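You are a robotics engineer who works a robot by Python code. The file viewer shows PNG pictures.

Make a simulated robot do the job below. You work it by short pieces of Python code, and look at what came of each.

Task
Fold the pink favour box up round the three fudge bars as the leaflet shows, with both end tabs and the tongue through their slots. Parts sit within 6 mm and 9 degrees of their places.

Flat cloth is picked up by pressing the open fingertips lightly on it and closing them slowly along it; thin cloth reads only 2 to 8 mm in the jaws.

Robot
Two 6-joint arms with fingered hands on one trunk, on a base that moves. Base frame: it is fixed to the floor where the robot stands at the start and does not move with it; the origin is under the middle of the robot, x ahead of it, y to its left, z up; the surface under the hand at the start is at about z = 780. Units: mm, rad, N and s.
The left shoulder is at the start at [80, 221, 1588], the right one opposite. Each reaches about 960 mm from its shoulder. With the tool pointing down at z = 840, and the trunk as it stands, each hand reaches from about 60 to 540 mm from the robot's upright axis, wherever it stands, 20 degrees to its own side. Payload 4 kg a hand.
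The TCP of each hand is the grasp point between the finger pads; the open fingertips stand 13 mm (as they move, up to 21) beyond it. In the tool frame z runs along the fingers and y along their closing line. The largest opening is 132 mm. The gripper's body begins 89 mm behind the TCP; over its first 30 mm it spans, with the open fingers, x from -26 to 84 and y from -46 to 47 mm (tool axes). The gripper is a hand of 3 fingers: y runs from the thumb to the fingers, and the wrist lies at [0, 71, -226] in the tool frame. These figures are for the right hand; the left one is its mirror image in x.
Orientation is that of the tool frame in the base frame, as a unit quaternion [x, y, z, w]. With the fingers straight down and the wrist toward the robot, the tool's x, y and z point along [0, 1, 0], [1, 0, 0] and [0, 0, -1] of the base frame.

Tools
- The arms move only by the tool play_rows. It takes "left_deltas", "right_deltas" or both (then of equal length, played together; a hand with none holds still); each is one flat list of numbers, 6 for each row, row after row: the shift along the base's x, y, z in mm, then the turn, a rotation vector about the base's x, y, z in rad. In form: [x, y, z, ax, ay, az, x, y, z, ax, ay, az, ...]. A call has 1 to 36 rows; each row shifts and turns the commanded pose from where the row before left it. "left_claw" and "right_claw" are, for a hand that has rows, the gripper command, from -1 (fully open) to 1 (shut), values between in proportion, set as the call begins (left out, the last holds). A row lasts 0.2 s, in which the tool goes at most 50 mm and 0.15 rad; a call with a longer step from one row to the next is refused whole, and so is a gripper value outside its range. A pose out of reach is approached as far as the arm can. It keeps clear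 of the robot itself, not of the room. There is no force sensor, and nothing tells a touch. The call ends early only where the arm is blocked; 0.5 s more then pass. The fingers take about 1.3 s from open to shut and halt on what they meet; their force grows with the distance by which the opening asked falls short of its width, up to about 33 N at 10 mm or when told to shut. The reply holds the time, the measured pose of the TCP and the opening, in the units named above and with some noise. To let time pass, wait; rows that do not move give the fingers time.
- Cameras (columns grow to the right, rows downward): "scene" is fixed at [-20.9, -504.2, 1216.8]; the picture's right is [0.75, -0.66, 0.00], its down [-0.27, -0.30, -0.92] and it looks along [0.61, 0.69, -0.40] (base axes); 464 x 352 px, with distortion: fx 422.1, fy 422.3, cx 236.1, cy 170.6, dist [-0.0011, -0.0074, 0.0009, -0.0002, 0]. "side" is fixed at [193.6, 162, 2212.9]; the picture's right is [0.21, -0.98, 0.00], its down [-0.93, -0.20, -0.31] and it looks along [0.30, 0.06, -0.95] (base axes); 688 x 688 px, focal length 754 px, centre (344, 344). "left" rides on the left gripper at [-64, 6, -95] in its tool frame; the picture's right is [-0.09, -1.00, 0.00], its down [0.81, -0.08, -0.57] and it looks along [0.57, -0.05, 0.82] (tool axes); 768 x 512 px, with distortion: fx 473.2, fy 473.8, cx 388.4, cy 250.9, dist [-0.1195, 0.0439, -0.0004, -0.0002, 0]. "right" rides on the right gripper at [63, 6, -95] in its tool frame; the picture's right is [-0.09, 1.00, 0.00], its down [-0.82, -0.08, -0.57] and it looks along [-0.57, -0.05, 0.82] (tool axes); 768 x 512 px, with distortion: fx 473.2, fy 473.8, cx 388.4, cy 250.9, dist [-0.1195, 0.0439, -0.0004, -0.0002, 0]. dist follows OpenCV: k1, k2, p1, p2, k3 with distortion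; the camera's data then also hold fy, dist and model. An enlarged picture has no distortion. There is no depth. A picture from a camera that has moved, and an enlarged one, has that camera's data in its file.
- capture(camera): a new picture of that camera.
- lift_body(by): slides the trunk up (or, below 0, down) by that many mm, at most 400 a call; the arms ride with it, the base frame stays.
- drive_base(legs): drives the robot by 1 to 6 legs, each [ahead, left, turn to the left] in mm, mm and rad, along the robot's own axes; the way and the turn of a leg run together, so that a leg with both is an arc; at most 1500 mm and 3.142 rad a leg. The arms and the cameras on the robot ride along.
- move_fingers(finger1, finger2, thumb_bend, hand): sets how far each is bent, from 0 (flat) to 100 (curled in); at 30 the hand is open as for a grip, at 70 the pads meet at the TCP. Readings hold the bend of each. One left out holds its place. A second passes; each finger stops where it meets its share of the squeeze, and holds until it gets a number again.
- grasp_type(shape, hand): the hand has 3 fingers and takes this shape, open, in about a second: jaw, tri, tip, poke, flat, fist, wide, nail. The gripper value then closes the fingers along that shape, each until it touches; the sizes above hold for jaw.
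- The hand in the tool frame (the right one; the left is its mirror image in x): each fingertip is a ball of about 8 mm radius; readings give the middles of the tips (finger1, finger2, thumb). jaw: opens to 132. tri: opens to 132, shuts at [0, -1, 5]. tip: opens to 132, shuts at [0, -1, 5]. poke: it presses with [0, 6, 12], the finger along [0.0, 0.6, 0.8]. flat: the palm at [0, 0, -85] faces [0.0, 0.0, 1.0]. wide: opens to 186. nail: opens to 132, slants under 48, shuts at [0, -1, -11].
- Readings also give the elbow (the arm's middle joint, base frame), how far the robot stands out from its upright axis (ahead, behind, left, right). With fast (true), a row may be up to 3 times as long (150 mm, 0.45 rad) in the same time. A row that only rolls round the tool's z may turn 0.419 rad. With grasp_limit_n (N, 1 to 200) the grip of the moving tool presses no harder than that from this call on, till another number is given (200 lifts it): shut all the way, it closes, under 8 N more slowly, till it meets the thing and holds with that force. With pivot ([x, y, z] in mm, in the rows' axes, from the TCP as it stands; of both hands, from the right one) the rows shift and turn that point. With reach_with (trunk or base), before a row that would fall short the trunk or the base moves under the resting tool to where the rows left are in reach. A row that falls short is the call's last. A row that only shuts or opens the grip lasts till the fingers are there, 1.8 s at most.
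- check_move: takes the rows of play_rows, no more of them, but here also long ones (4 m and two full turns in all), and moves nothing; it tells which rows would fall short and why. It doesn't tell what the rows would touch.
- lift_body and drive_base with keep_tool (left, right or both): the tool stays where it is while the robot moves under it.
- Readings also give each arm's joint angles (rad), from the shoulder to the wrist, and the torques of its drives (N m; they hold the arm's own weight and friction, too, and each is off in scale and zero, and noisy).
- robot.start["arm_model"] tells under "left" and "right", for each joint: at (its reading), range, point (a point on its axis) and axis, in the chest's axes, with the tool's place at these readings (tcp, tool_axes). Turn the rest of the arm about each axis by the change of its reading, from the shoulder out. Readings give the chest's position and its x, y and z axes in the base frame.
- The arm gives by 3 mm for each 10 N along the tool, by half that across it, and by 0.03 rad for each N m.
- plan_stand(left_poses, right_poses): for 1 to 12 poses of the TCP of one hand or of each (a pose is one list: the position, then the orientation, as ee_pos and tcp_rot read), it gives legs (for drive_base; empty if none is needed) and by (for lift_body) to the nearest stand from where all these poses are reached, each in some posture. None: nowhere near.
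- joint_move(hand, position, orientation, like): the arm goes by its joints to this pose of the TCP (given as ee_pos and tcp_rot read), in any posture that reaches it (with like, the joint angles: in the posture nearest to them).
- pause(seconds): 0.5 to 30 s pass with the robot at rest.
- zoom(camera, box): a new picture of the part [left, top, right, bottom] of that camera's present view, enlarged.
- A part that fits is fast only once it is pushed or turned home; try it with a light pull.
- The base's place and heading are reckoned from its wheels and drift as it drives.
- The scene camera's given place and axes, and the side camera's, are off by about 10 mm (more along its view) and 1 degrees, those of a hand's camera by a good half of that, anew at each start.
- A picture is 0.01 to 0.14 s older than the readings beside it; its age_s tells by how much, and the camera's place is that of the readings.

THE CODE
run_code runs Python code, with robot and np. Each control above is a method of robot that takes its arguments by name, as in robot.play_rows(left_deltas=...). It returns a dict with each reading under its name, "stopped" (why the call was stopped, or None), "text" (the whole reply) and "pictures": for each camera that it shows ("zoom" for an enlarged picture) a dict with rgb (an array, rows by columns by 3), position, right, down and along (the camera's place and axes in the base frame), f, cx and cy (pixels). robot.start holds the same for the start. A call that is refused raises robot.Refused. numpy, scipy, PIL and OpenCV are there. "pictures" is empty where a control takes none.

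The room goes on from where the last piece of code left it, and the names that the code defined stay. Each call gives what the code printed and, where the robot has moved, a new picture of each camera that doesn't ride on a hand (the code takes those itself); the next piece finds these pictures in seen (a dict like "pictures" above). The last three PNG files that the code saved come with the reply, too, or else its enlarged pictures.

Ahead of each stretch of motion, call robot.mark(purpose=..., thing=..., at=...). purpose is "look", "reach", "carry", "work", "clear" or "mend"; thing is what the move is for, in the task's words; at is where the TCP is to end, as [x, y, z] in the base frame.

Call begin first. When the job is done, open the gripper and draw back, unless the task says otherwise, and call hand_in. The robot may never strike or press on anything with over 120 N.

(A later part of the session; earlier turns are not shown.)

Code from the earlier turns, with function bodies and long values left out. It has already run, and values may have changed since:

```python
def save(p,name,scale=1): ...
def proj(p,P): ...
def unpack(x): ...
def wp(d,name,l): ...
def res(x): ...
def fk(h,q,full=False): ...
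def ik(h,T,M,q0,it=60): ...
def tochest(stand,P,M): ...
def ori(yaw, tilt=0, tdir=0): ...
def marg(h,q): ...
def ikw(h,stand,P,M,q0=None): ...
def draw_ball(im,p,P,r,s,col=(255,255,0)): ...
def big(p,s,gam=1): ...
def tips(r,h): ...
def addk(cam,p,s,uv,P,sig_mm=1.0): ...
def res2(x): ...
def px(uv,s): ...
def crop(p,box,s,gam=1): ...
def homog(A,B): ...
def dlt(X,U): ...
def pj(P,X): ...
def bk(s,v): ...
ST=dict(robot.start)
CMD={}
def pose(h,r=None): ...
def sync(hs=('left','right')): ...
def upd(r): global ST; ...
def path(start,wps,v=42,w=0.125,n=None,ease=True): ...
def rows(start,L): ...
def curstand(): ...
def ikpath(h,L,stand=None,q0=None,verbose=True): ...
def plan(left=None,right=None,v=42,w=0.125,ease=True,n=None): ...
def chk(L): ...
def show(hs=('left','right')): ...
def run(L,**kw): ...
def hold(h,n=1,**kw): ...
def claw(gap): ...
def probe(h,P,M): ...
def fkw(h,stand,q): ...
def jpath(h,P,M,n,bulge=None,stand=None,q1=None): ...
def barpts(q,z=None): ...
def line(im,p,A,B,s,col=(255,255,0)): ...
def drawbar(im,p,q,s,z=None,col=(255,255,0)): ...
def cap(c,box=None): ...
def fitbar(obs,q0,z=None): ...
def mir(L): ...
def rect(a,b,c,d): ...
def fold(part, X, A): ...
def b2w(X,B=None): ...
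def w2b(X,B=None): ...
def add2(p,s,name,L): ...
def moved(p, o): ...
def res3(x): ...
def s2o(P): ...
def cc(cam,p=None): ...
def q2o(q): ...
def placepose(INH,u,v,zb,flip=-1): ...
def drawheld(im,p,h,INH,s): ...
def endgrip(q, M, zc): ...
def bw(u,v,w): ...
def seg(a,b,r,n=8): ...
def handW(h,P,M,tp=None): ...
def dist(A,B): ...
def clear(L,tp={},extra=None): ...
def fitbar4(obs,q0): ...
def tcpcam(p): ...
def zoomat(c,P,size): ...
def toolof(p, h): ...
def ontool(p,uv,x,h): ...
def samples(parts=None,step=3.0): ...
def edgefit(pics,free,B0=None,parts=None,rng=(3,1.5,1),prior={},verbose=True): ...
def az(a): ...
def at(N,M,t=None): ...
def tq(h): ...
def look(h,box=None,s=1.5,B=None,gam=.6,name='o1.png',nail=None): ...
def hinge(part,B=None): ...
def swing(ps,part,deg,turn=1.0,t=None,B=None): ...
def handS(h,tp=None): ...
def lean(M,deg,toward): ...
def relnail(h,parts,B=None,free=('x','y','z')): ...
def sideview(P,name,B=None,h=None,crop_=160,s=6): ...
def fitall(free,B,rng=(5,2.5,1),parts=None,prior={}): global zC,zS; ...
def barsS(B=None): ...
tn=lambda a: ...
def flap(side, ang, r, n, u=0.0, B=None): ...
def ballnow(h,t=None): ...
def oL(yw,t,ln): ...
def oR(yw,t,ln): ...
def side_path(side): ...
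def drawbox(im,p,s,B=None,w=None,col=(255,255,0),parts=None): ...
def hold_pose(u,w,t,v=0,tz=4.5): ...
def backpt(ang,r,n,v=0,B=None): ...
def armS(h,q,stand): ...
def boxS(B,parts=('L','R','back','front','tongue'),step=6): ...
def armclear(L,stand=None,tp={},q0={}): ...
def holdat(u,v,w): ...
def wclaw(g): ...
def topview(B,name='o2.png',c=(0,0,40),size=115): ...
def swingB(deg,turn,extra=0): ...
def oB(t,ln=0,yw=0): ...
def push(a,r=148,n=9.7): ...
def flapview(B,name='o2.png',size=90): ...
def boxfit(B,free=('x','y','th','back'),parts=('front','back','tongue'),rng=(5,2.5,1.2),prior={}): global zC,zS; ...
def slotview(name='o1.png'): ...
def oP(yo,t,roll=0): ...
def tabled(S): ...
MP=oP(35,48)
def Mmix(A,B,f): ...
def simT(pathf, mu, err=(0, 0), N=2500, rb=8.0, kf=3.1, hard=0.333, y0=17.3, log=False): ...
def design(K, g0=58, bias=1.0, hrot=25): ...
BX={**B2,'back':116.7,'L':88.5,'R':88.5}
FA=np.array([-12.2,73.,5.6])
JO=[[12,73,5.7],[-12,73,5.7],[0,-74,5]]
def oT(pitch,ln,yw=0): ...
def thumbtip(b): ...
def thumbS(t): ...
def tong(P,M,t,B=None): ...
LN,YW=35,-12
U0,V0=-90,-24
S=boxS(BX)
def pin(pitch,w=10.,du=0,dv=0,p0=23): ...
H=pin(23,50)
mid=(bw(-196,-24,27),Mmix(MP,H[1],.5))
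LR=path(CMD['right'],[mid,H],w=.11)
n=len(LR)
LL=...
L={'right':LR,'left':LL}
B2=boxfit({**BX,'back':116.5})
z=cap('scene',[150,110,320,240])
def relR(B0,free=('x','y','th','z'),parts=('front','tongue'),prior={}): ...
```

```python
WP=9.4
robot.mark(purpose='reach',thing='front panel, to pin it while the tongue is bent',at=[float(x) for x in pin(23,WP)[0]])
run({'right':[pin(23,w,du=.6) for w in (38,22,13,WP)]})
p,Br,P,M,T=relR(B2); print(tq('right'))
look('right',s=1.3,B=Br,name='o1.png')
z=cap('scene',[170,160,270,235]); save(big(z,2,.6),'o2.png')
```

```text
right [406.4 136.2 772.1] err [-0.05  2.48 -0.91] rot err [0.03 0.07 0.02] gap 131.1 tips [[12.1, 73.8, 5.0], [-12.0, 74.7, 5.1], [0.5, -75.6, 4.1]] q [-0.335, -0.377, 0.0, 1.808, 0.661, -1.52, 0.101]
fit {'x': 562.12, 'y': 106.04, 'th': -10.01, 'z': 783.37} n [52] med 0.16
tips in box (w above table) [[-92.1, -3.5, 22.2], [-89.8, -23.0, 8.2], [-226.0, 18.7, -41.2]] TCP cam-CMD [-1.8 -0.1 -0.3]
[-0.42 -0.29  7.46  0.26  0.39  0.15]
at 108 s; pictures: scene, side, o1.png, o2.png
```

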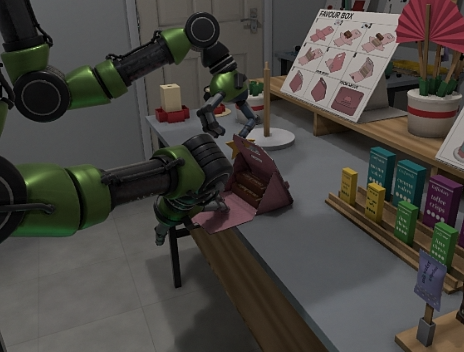

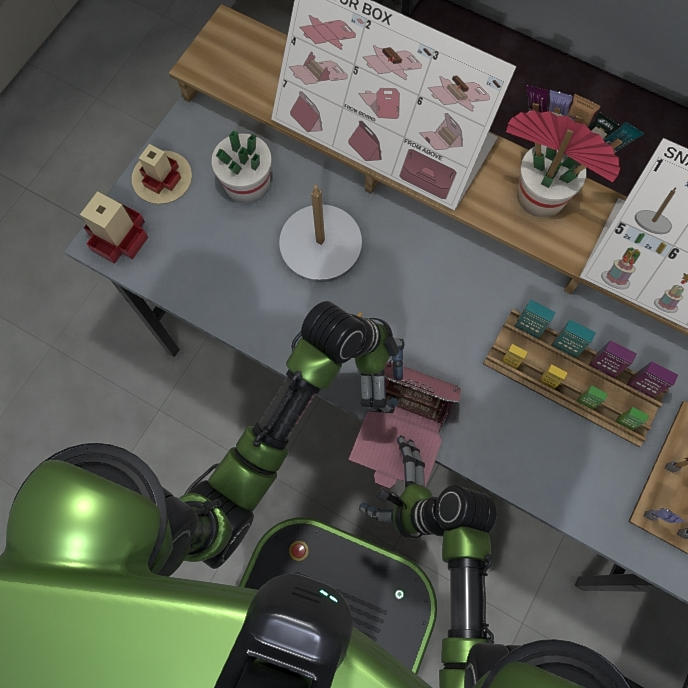

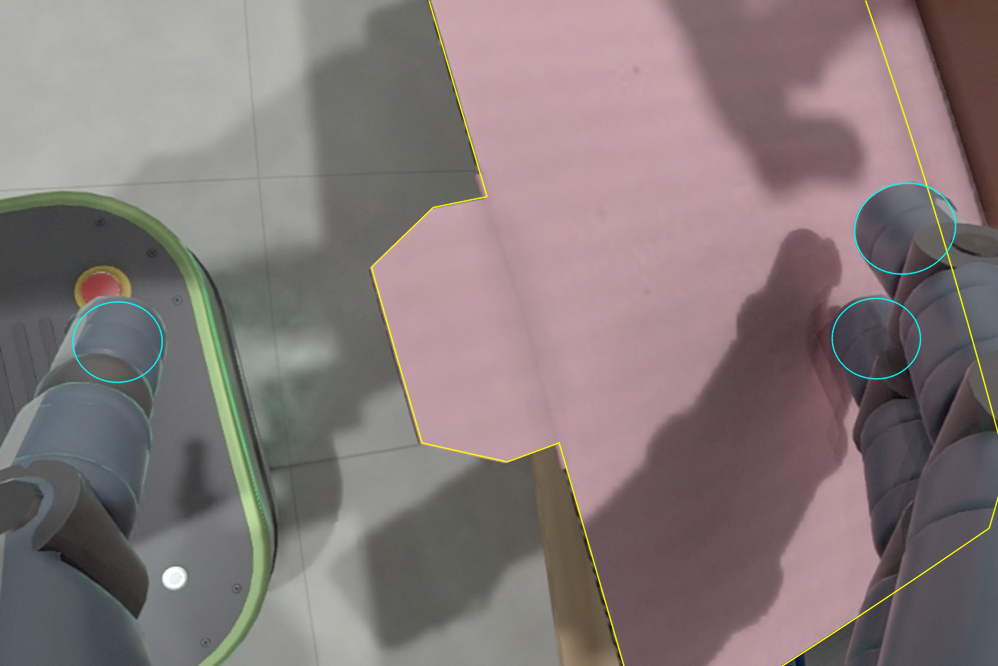

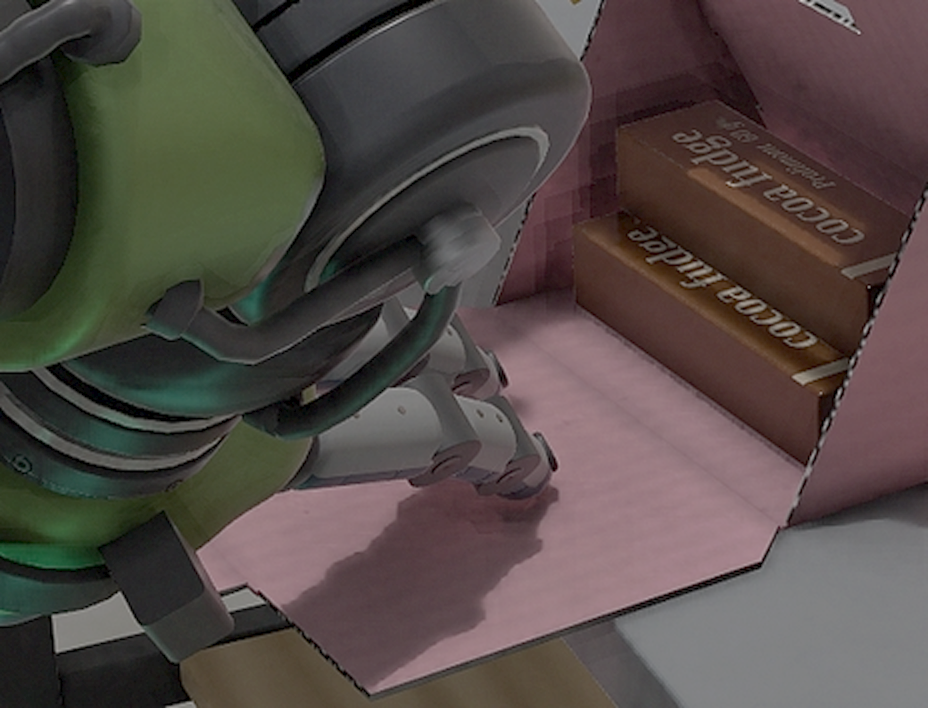

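```python
robot.mark(purpose='work',thing='tongue of the favour box: bend it up',at=[float(x) for x in pin(4,7.8)[0]])
r=robot.move_fingers(thumb_bend=63,hand='right'); upd(r); show(['right']); print(ST['right_bend'],tq('right'))
p,Br,P,M,T=relR(B2)
look('right',s=1.3,B=Br,name='o1.png')
z=cap('scene',[160,170,260,245]); save(big(z,2,.6),'o2.png')
```

```text
right [406.2 136.2 771.9] err [-0.25  2.48 -1.11] rot err [-0.06  0.01 -0.03] gap 81.4 tips [[12.1, 73.8, 5.0], [-12.0, 74.7, 5.1], [0.1, -21.9, 5.2]] q [-0.335, -0.377, 0.0, 1.808, 0.66, -1.52, 0.101]
[30.0, 30.0, 63.0] [-0.01 -0.27  7.67  0.47  0.09  0.13]
fit {'x': 561.96, 'y': 105.74, 'th': -10.05, 'z': 783.36} n [51] med 0.17
tips in box (w above table) [[-92.2, -3.3, 22.1], [-89.8, -22.7, 8.0], [-177.4, 7.7, -21.9]] TCP cam-CMD [-2.  -0.1 -0.5]
at 109 s; pictures: scene, side, o1.png, o2.png
```

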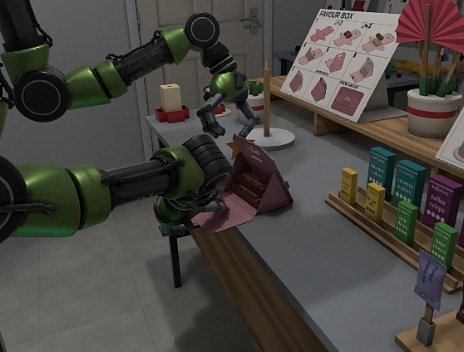

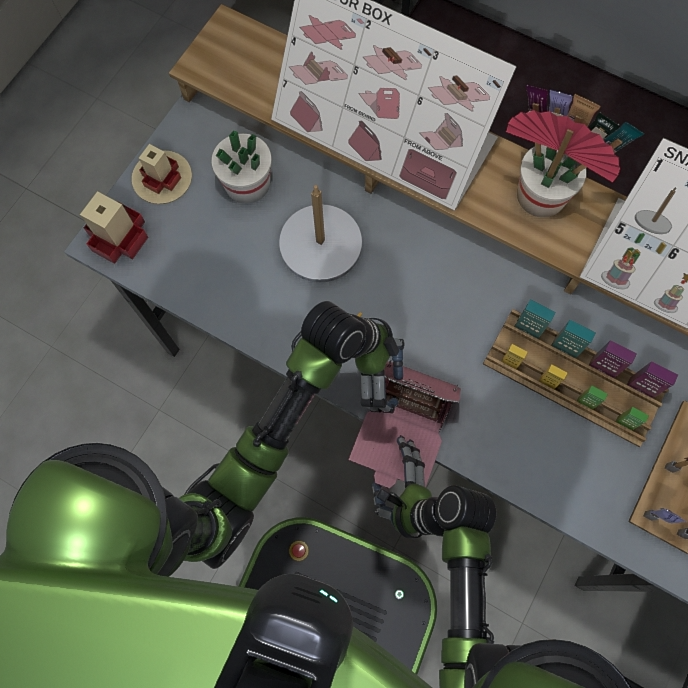

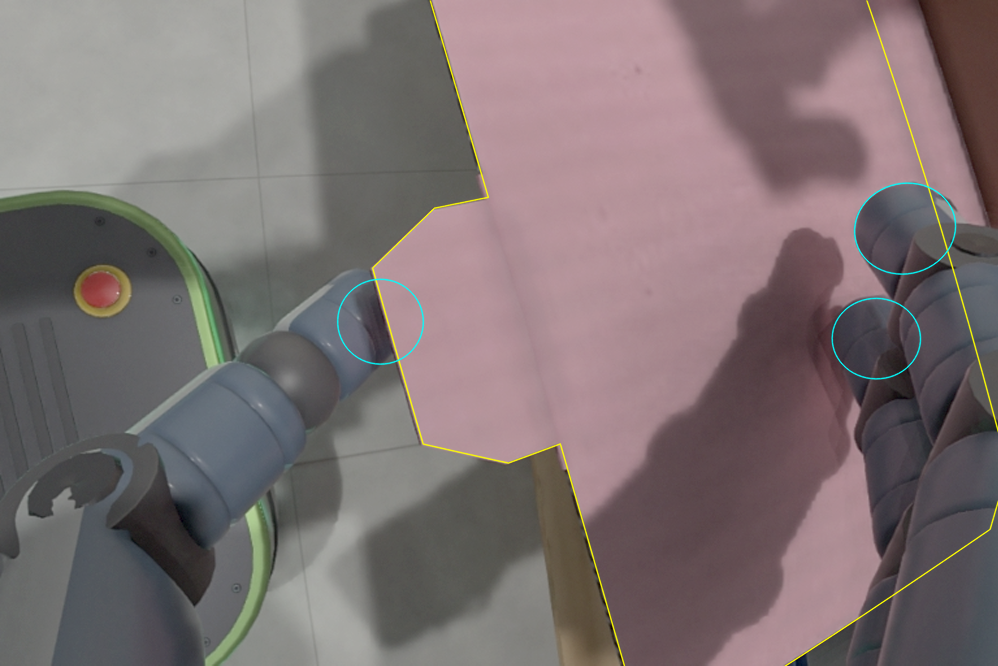

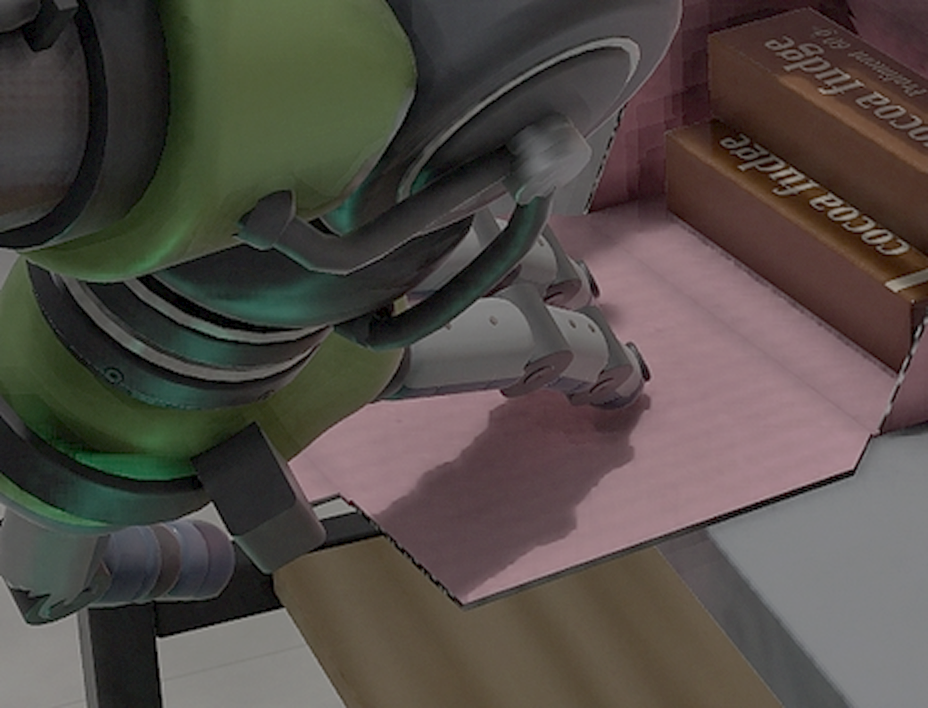

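```python
DU=2.2; WP=7.8
LR=[pin(22.5,WP+.4,du=DU)]+[pin(p,WP,du=DU) for p in (19,15,11,7,4,3)]
ikpath('right',LR); armclear({'right':LR})
run({'right':LR}); print(ST['right_bend'],tq('right'))
p,Br2,P,M,T=relR({**Br,'tongue':50},free=('x','y','th','z','tongue'))
look('right',s=1.3,B=Br2,name='o1.png')
z=cap('scene',[160,170,260,245]); save(big(z,2,.6),'o2.png')
```

```text
right n 7 ik err 0.0 q min [-0.34 -0.37  1.75  0.66 -1.9   0.11] max [-0.27 -0.22  1.8   0.79 -1.53  0.34]
arm-arm [114, 107, 97, 88, 78, 70, 68]
right [407.4 133.8 795.9] err [-1.85  0.6  -0.11] rot err [-0.3  -0.83  0.03] gap 80.3 tips [[12.1, 73.8, 5.0], [-12.2, 74.6, 4.9], [-0.7, -21.6, 4.2]] q [-0.265, -0.225, 0.0, 1.765, 0.778, -1.897, 0.33]
[30.0, 30.0, 63.0] [0.59 3.06 6.29 0.31 0.29 0.37]
fit {'x': 563.97, 'y': 106.94, 'th': -9.67, 'z': 787.44, 'tongue': 34.35} n [54] med 0.05
tips in box (w above table) [[-84.2, -4.3, 18.0], [-86.9, -24.0, 4.0], [-179.0, 6.0, 5.0]] TCP cam-CMD [-1.8 -0.1  0.6]
at 111 s; pictures: scene, side, o1.png, o2.png
```

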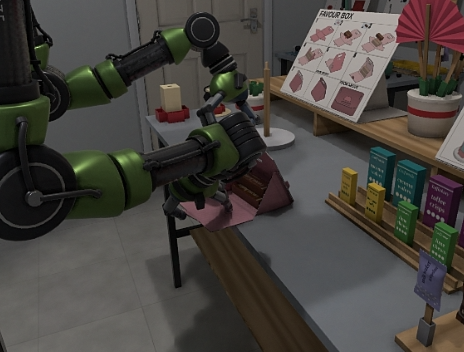

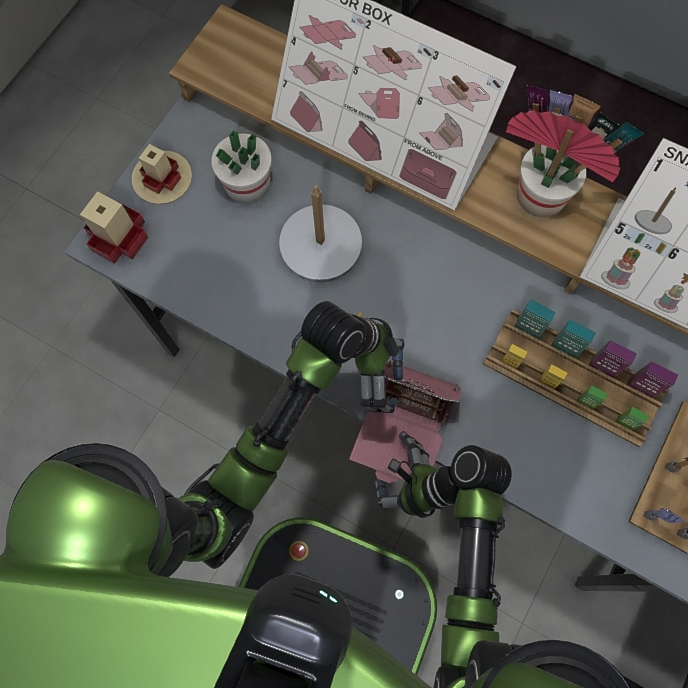

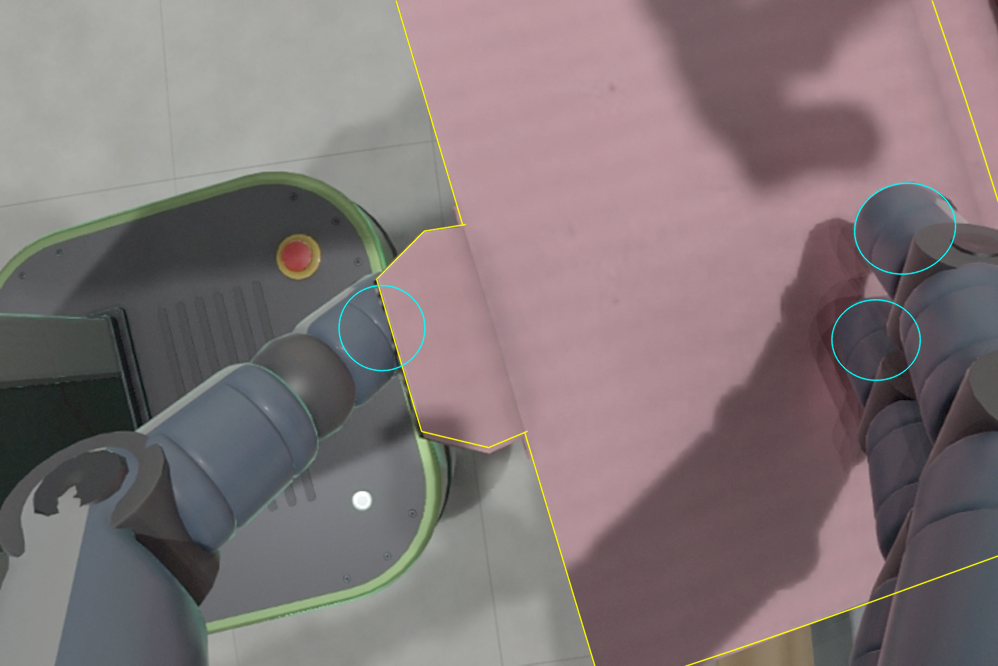

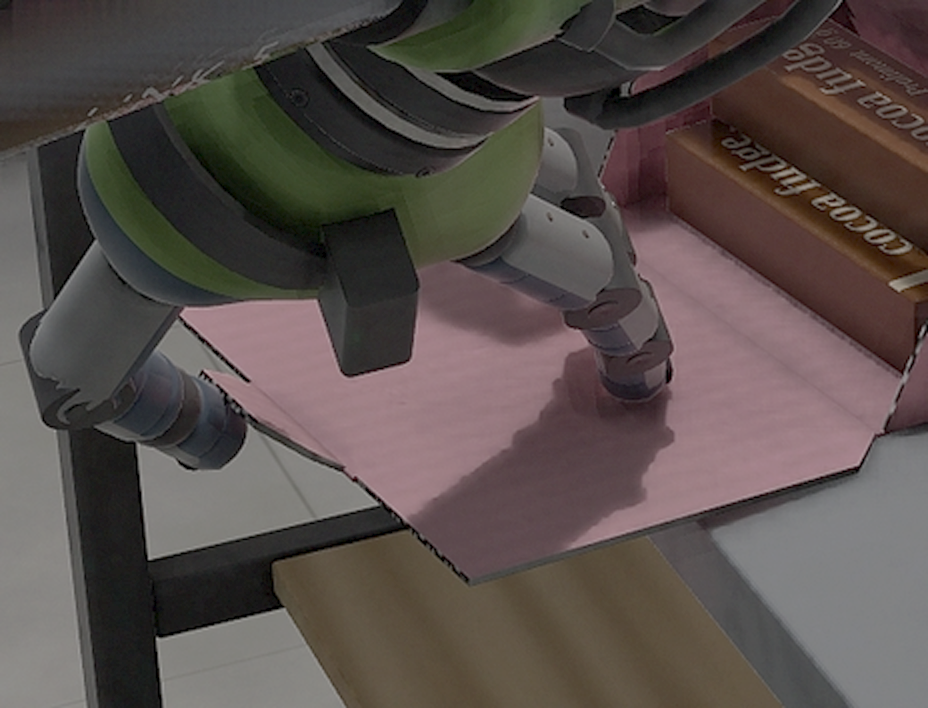

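```python
p,Bf,P,M,T=relR({**Br2,'z':783.3,'front':3},free=('x','y','th','front','tongue'))
WP=6.8
LR=[pin(1.5,7.2,du=DU+.3),pin(0.5,WP,du=DU+.5)]; ikpath('right',LR)
run({'right':LR})
p,Bf,P,M,T=relR({**Bf,'tongue':45},free=('x','y','th','front','tongue'))
r=robot.move_fingers(thumb_bend=75,hand='right'); upd(r); show(['right']); print(ST['right_bend'],tq('right'))
p,Bf,P,M,T=relR({**Bf,'tongue':108,'front':1},free=('x','y','th','front','tongue'))
look('right',s=1.3,B=Bf,name='o1.png')
z=cap('scene',[160,170,260,245]); save(big(z,2,.6),'o2.png')
```

```text
fit {'x': 563.67, 'y': 106.52, 'th': -9.66, 'front': 3.24, 'tongue': 33.06} n [56] med 0.06
tips in box (w above table) [[-84.0, -3.8, 22.1], [-86.7, -23.6, 8.2], [-178.8, 6.5, 9.1]] TCP cam-CMD [-1.8 -0.1  0.6]
right n 2 ik err 0.0 q min [-0.26 -0.2   1.72  0.8  -1.94  0.35] max [-0.26 -0.19  1.73  0.81 -1.92  0.36]
right [408.8 133.9 798.7] err [-1.69  0.92  0.63] rot err [-0.37 -0.99 -0.09] gap 80.3 tips [[12.1, 73.8, 5.0], [-12.2, 74.6, 4.9], [-0.7, -21.6, 4.2]] q [-0.258, -0.202, 0.0, 1.751, 0.798, -1.93, 0.361]
fit {'x': 564.17, 'y': 106.71, 'th': -9.61, 'front': 2.44, 'tongue': 47.69} n [62] med 0.05
tips in box (w above table) [[-82.7, -3.5, 22.3], [-86.0, -23.2, 8.5], [-177.9, 7.1, 13.0]] TCP cam-CMD [-1.4  0.5  1.7]
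right [409.3 134.6 799. ] err [-1.19  1.62  0.93] rot err [-0.15 -0.67 -0.14] gap 64.5 tips [[12.1, 73.8, 5.0], [-12.2, 75.9, 4.4], [0.0, -5.7, 1.6]] q [-0.257, -0.199, 0.0, 1.742, 0.803, -1.934, 0.361]
[30.0, 28.0, 73.0] [0.06 3.2  7.14 0.44 0.33 0.09]
fit {'x': 565.66, 'y': 107.89, 'th': -8.06, 'front': 0.36, 'tongue': 107.51} n [56] med 0.04
tips in box (w above table) [[-84.2, -1.9, 21.1], [-86.9, -22.0, 7.7], [-164.0, 6.4, 15.4]] TCP cam-CMD [-1.4  1.3  1.1]
at 113 s; pictures: scene, side, o1.png, o2.png
```

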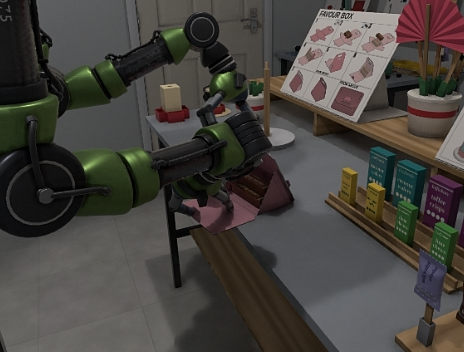

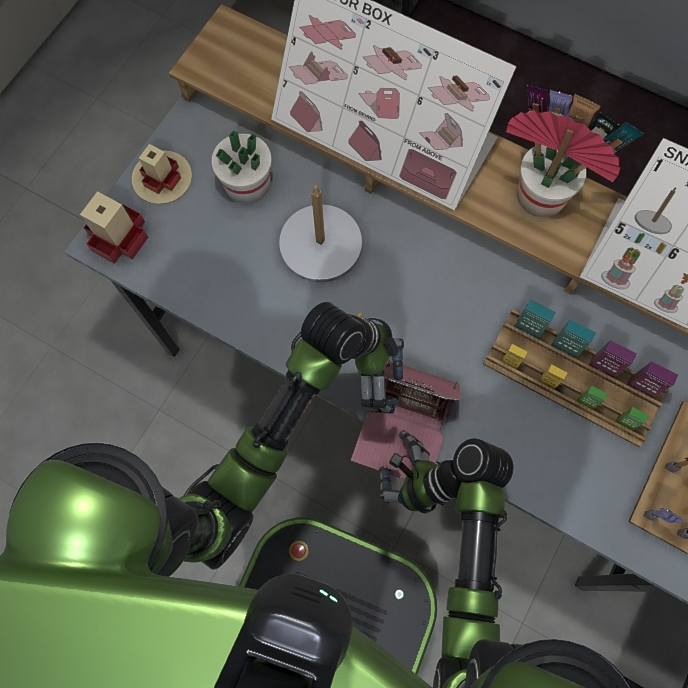

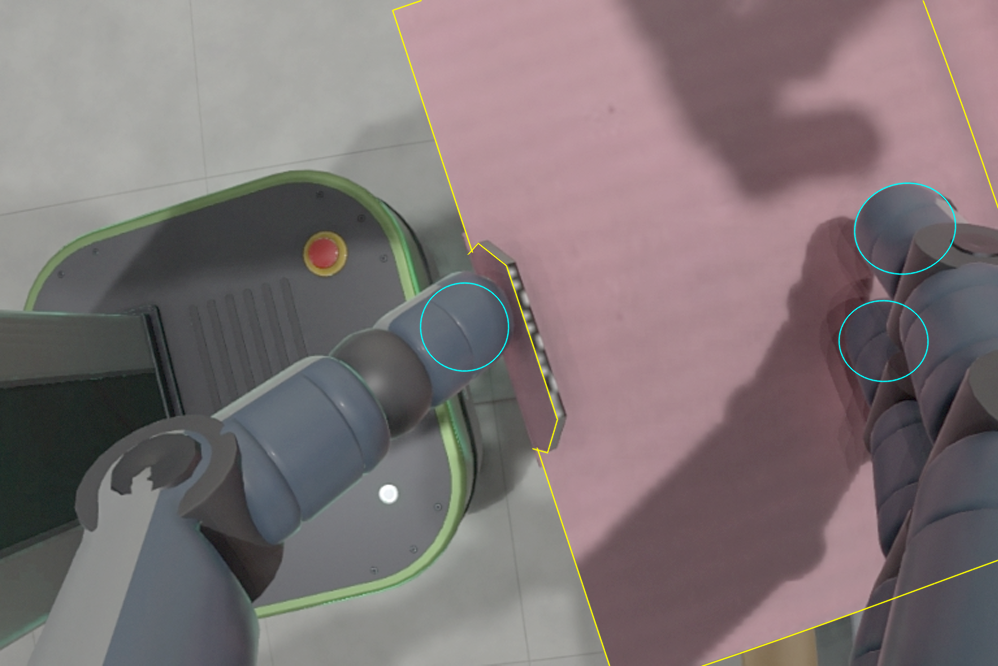

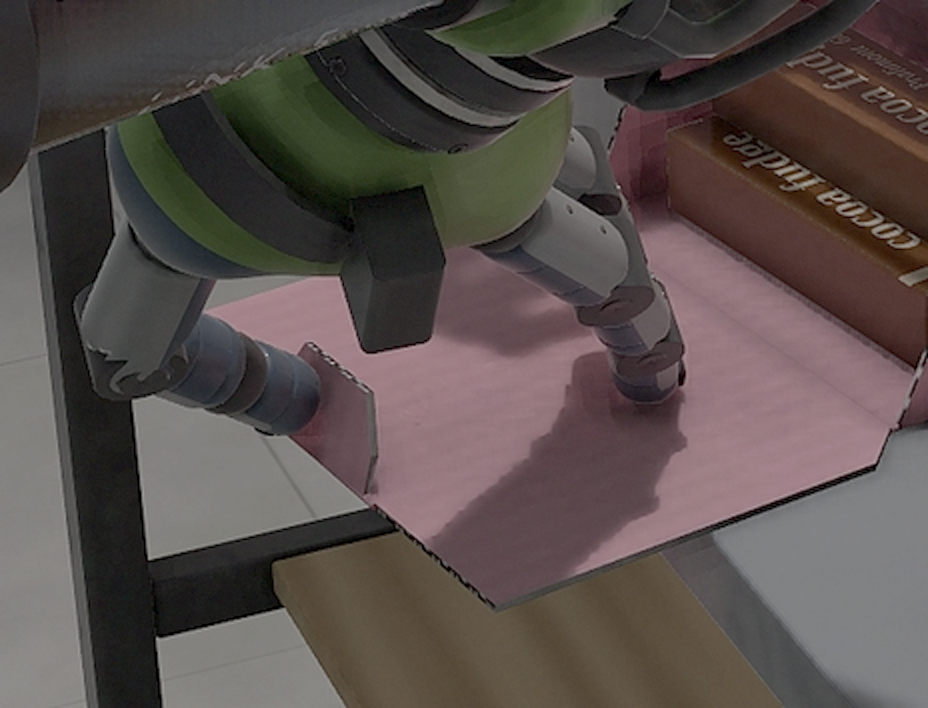

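```python
r=robot.move_fingers(thumb_bend=79,hand='right'); upd(r); show(['right','left']); print(ST['right_bend'],tq('right'))
p,Bf,P,M,T=relR({**Bf,'tongue':118,'front':0},free=('x','y','th','front','tongue'))
look('right',s=1.3,B=Bf,name='o1.png')
B2=boxfit({**BX,'x':565.5,'y':108.5,'th':np.radians(-8.5),'back':116.8,'tongue':Bf['tongue']},parts=('front','back'))
topview(B2,'o3.png')
z=cap('scene',[160,140,310,253]); save(big(z,2,.6),'o2.png')
```

```text
right [409.2 134.6 799. ] err [-1.29  1.62  0.93] rot err [-0.12 -0.52 -0.09] gap 55.7 tips [[12.1, 73.8, 5.0], [-12.7, 77.1, 3.6], [-0.2, 4.2, -2.9]] q [-0.257, -0.197, 0.0, 1.74, 0.805, -1.937, 0.363]
left [527.8 148.3 918.4] err [-1.64 -2.39  0.64] rot err [-0.09  0.31  0.14] gap 44.1 tips [[-12.2, 30.6, -10.1], [12.1, 30.3, -11.8], [-0.4, -31.8, -11.8]] q [-0.208, 0.012, 0.0, 1.95, 0.284, -1.471, -2.601]
[30.0, 27.0, 79.0] [1.09 3.49 5.94 0.27 0.35 0.12]
fit {'x': 567.06, 'y': 108.28, 'th': -7.83, 'front': 0.04, 'tongue': 37.46} n [41] med 0.04
tips in box (w above table) [[-84.6, -1.6, 20.0], [-86.5, -22.9, 7.0], [-155.6, 1.8, 18.5]] TCP cam-CMD [-0.5  1.6  0.4]
fit {'x': 565.7, 'y': 108.26, 'th': -7.93, 'back': 117.62} n [259, 80] med 0.18
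at 114 s; pictures: scene, side, o1.png, o3.png, o2.png
```

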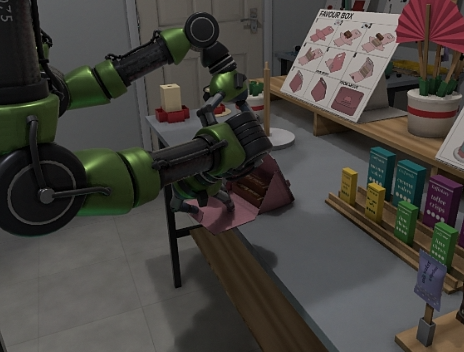

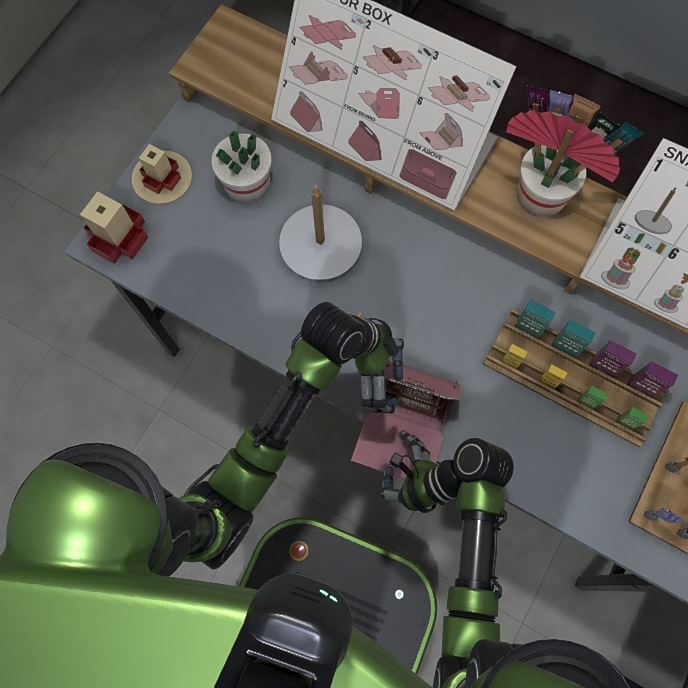

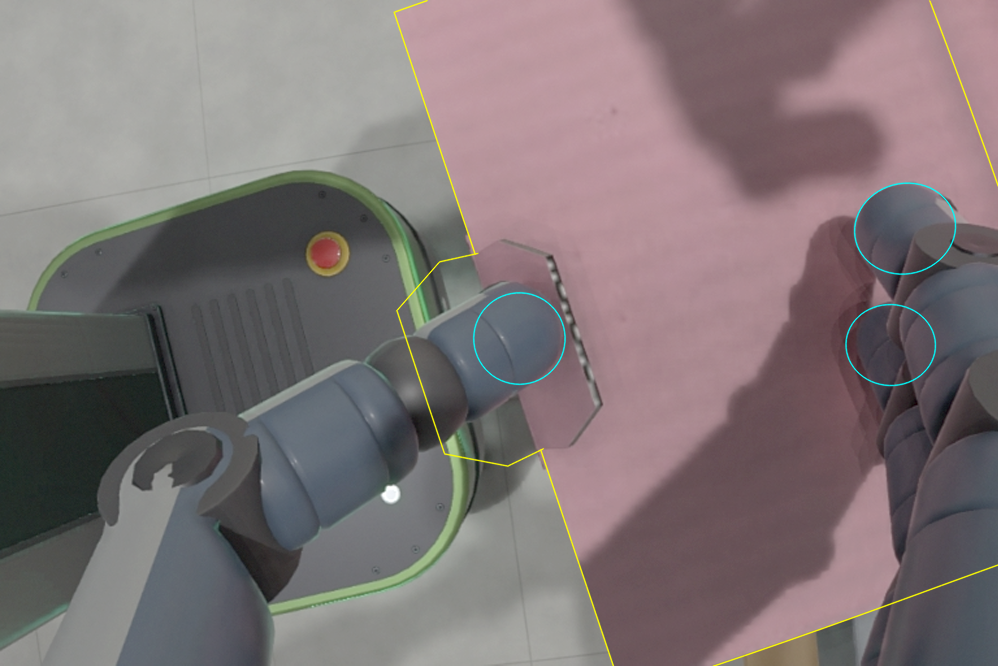

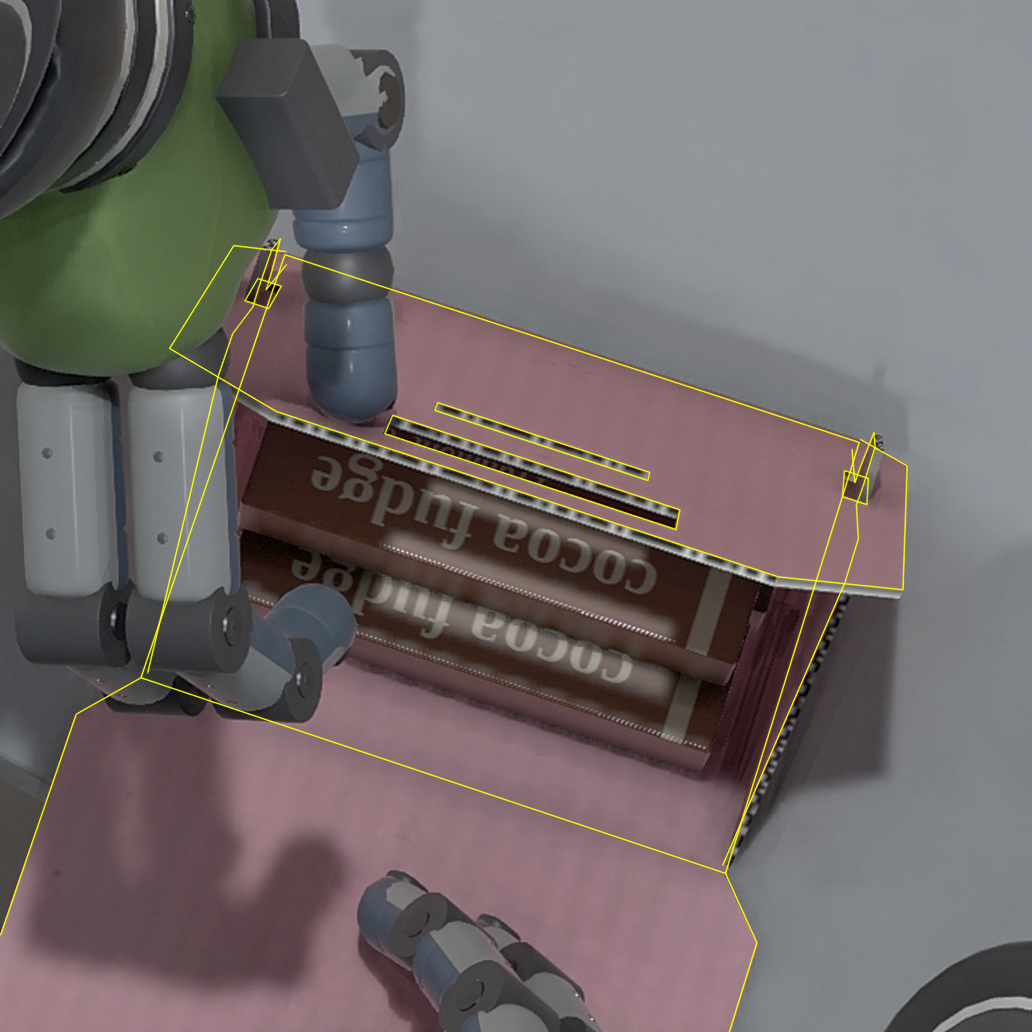

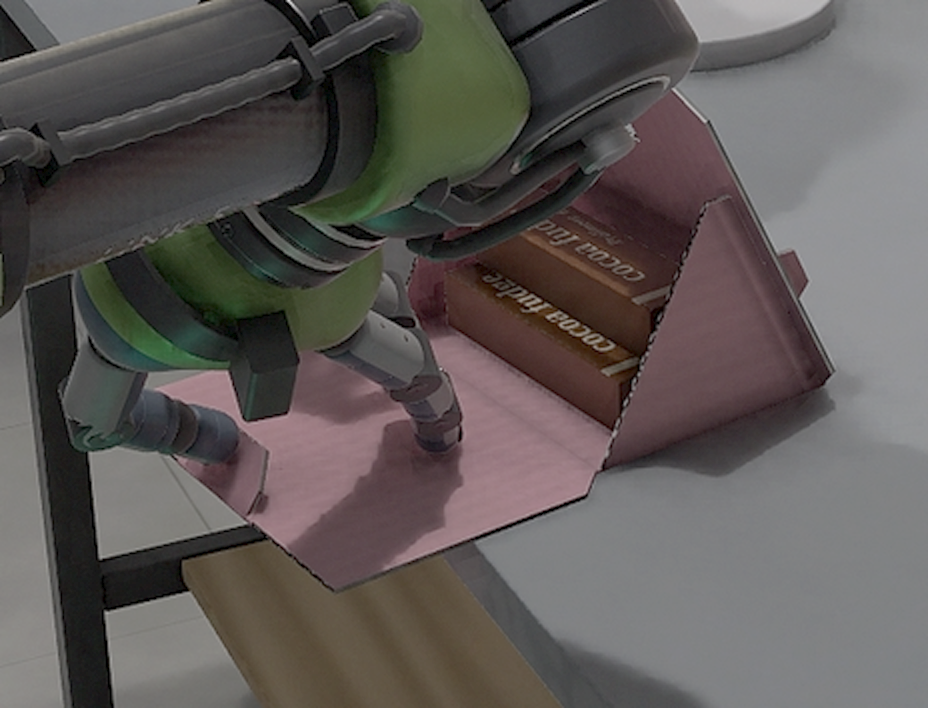

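```python
def tongpx(p,B,s=1.3,angs=range(80,150,5)):
    for a in angs:
        X=b2w(fold('tongue',np.array([[-180.3,13.8,-1],[-180.3,-13.8,-1],[-180.3,13.8,1],[-180.3,-13.8,1]]),{**B,'tongue':a}),B); print(a,(proj(cc(p),X)*s).round(0).tolist())
p,Bf,P,M,T=relR({**Bf,'front':0},free=('x','y','th'),parts=('front',))
tongpx(p,Bf,angs=range(115,145,5))
z=cap('right',[330,160,510,370]); im=big(z,1.5,.6); drawbox(im,cc(z),1.5,{**Bf,'tongue':130},parts=('tongue','front')); save(im,'o1.png')
```

```text
fit {'x': 567.07, 'y': 108.22, 'th': -7.84} n [40] med 0.04
tips in box (w above table) [[-84.6, -1.6, 19.9], [-86.6, -22.9, 6.9], [-155.6, 1.9, 18.4]] TCP cam-CMD [-0.5  1.6  0.3]
115 [[523.0, 263.0], [574.0, 416.0], [533.0, 260.0], [584.0, 412.0]]
120 [[532.0, 261.0], [583.0, 412.0], [541.0, 258.0], [592.0, 408.0]]
125 [[541.0, 258.0], [591.0, 408.0], [550.0, 256.0], [600.0, 405.0]]
130 [[549.0, 256.0], [599.0, 405.0], [557.0, 254.0], [606.0, 401.0]]
135 [[556.0, 255.0], [606.0, 402.0], [563.0, 253.0], [612.0, 398.0]]
140 [[563.0, 253.0], [612.0, 398.0], [569.0, 252.0], [617.0, 395.0]]
at 114 s; pictures: o1.png
```

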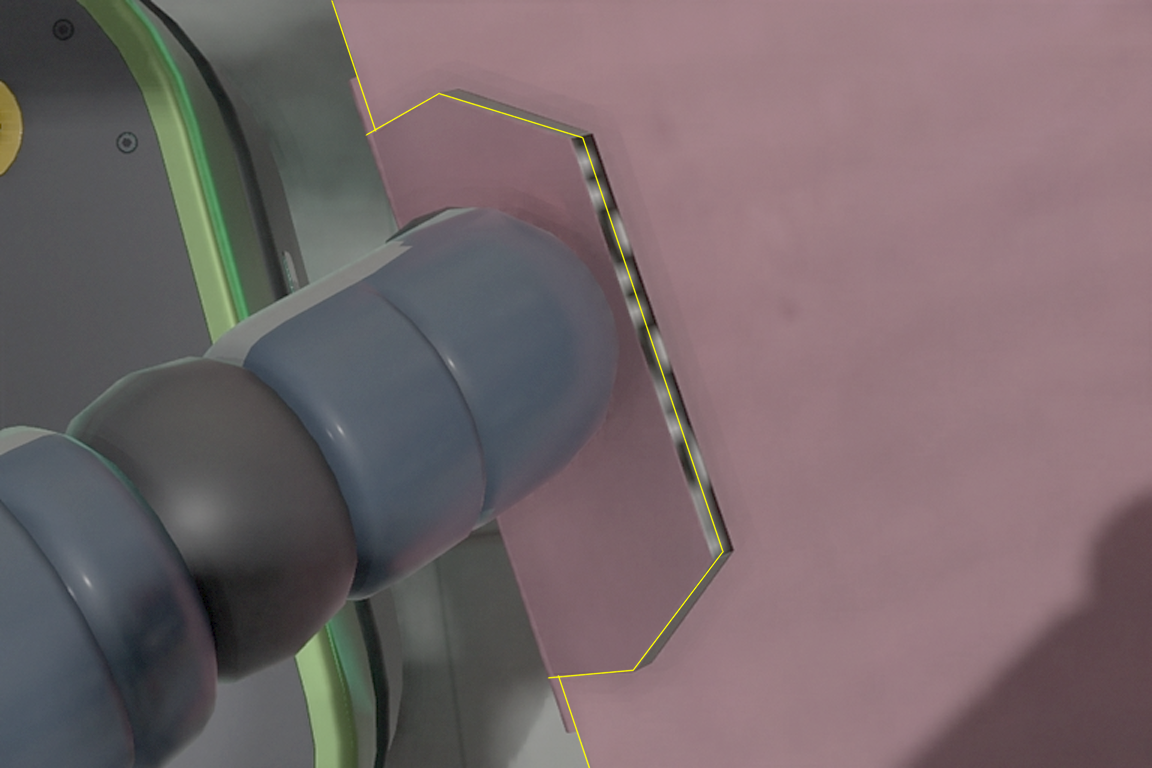

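```python
r=robot.pause(seconds=5); upd(r)
z=cap('right',[330,160,510,370]); im=big(z,1,.6); drawbox(im,cc(z),1,{**Bf,'tongue':128},parts=('tongue','front'))
r=robot.move_fingers(thumb_bend=54,hand='right'); upd(r); show(['right','left']); print(ST['right_bend'],tq('right'))
p,Bf,P,M,T=relR({**Bf,'front':0},free=('x','y','th','front'),parts=('front',))
z=cap('right',[300,160,480,370]); im2=big(z,1,.6); drawbox(im2,cc(z),1,{**Bf,'tongue':95},parts=('tongue','front')); save(np.vstack([im,im2]),'o1.png')
look('left',s=1.3,B=B2,name='o3.png')
z=cap('scene',[165,185,245,245]); save(big(z,2,.6),'o2.png')
```

```text
right [411.1 133.7 797. ] err [ 0.61  0.72 -1.07] rot err [-0.03 -0.46 -0.06] gap 96.0 tips [[12.1, 73.8, 5.0], [-11.7, 77.9, 2.2], [0.4, -37.6, 4.0]] q [-0.257, -0.195, 0.0, 1.737, 0.805, -1.936, 0.361]
left [527.7 148.2 918.1] err [-1.74 -2.49  0.34] rot err [-0.09  0.31  0.14] gap 43.8 tips [[-12.2, 30.6, -10.1], [12.1, 30.3, -11.8], [-0.4, -31.8, -11.8]] q [-0.208, 0.01, 0.0, 1.951, 0.284, -1.471, -2.601]
[30.0, 26.0, 53.0] [0.18 2.89 7.3  0.61 0.12 0.13]
fit {'x': 566.85, 'y': 108.43, 'th': -7.68, 'front': 0.04} n [40] med 0.04
tips in box (w above table) [[-84.1, -1.3, 19.6], [-85.4, -22.8, 8.2], [-194.3, 17.3, 12.1]] TCP cam-CMD [-0.2  1.8 -0.1]
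at 120 s; pictures: scene, side, o1.png, o3.png, o2.png
```

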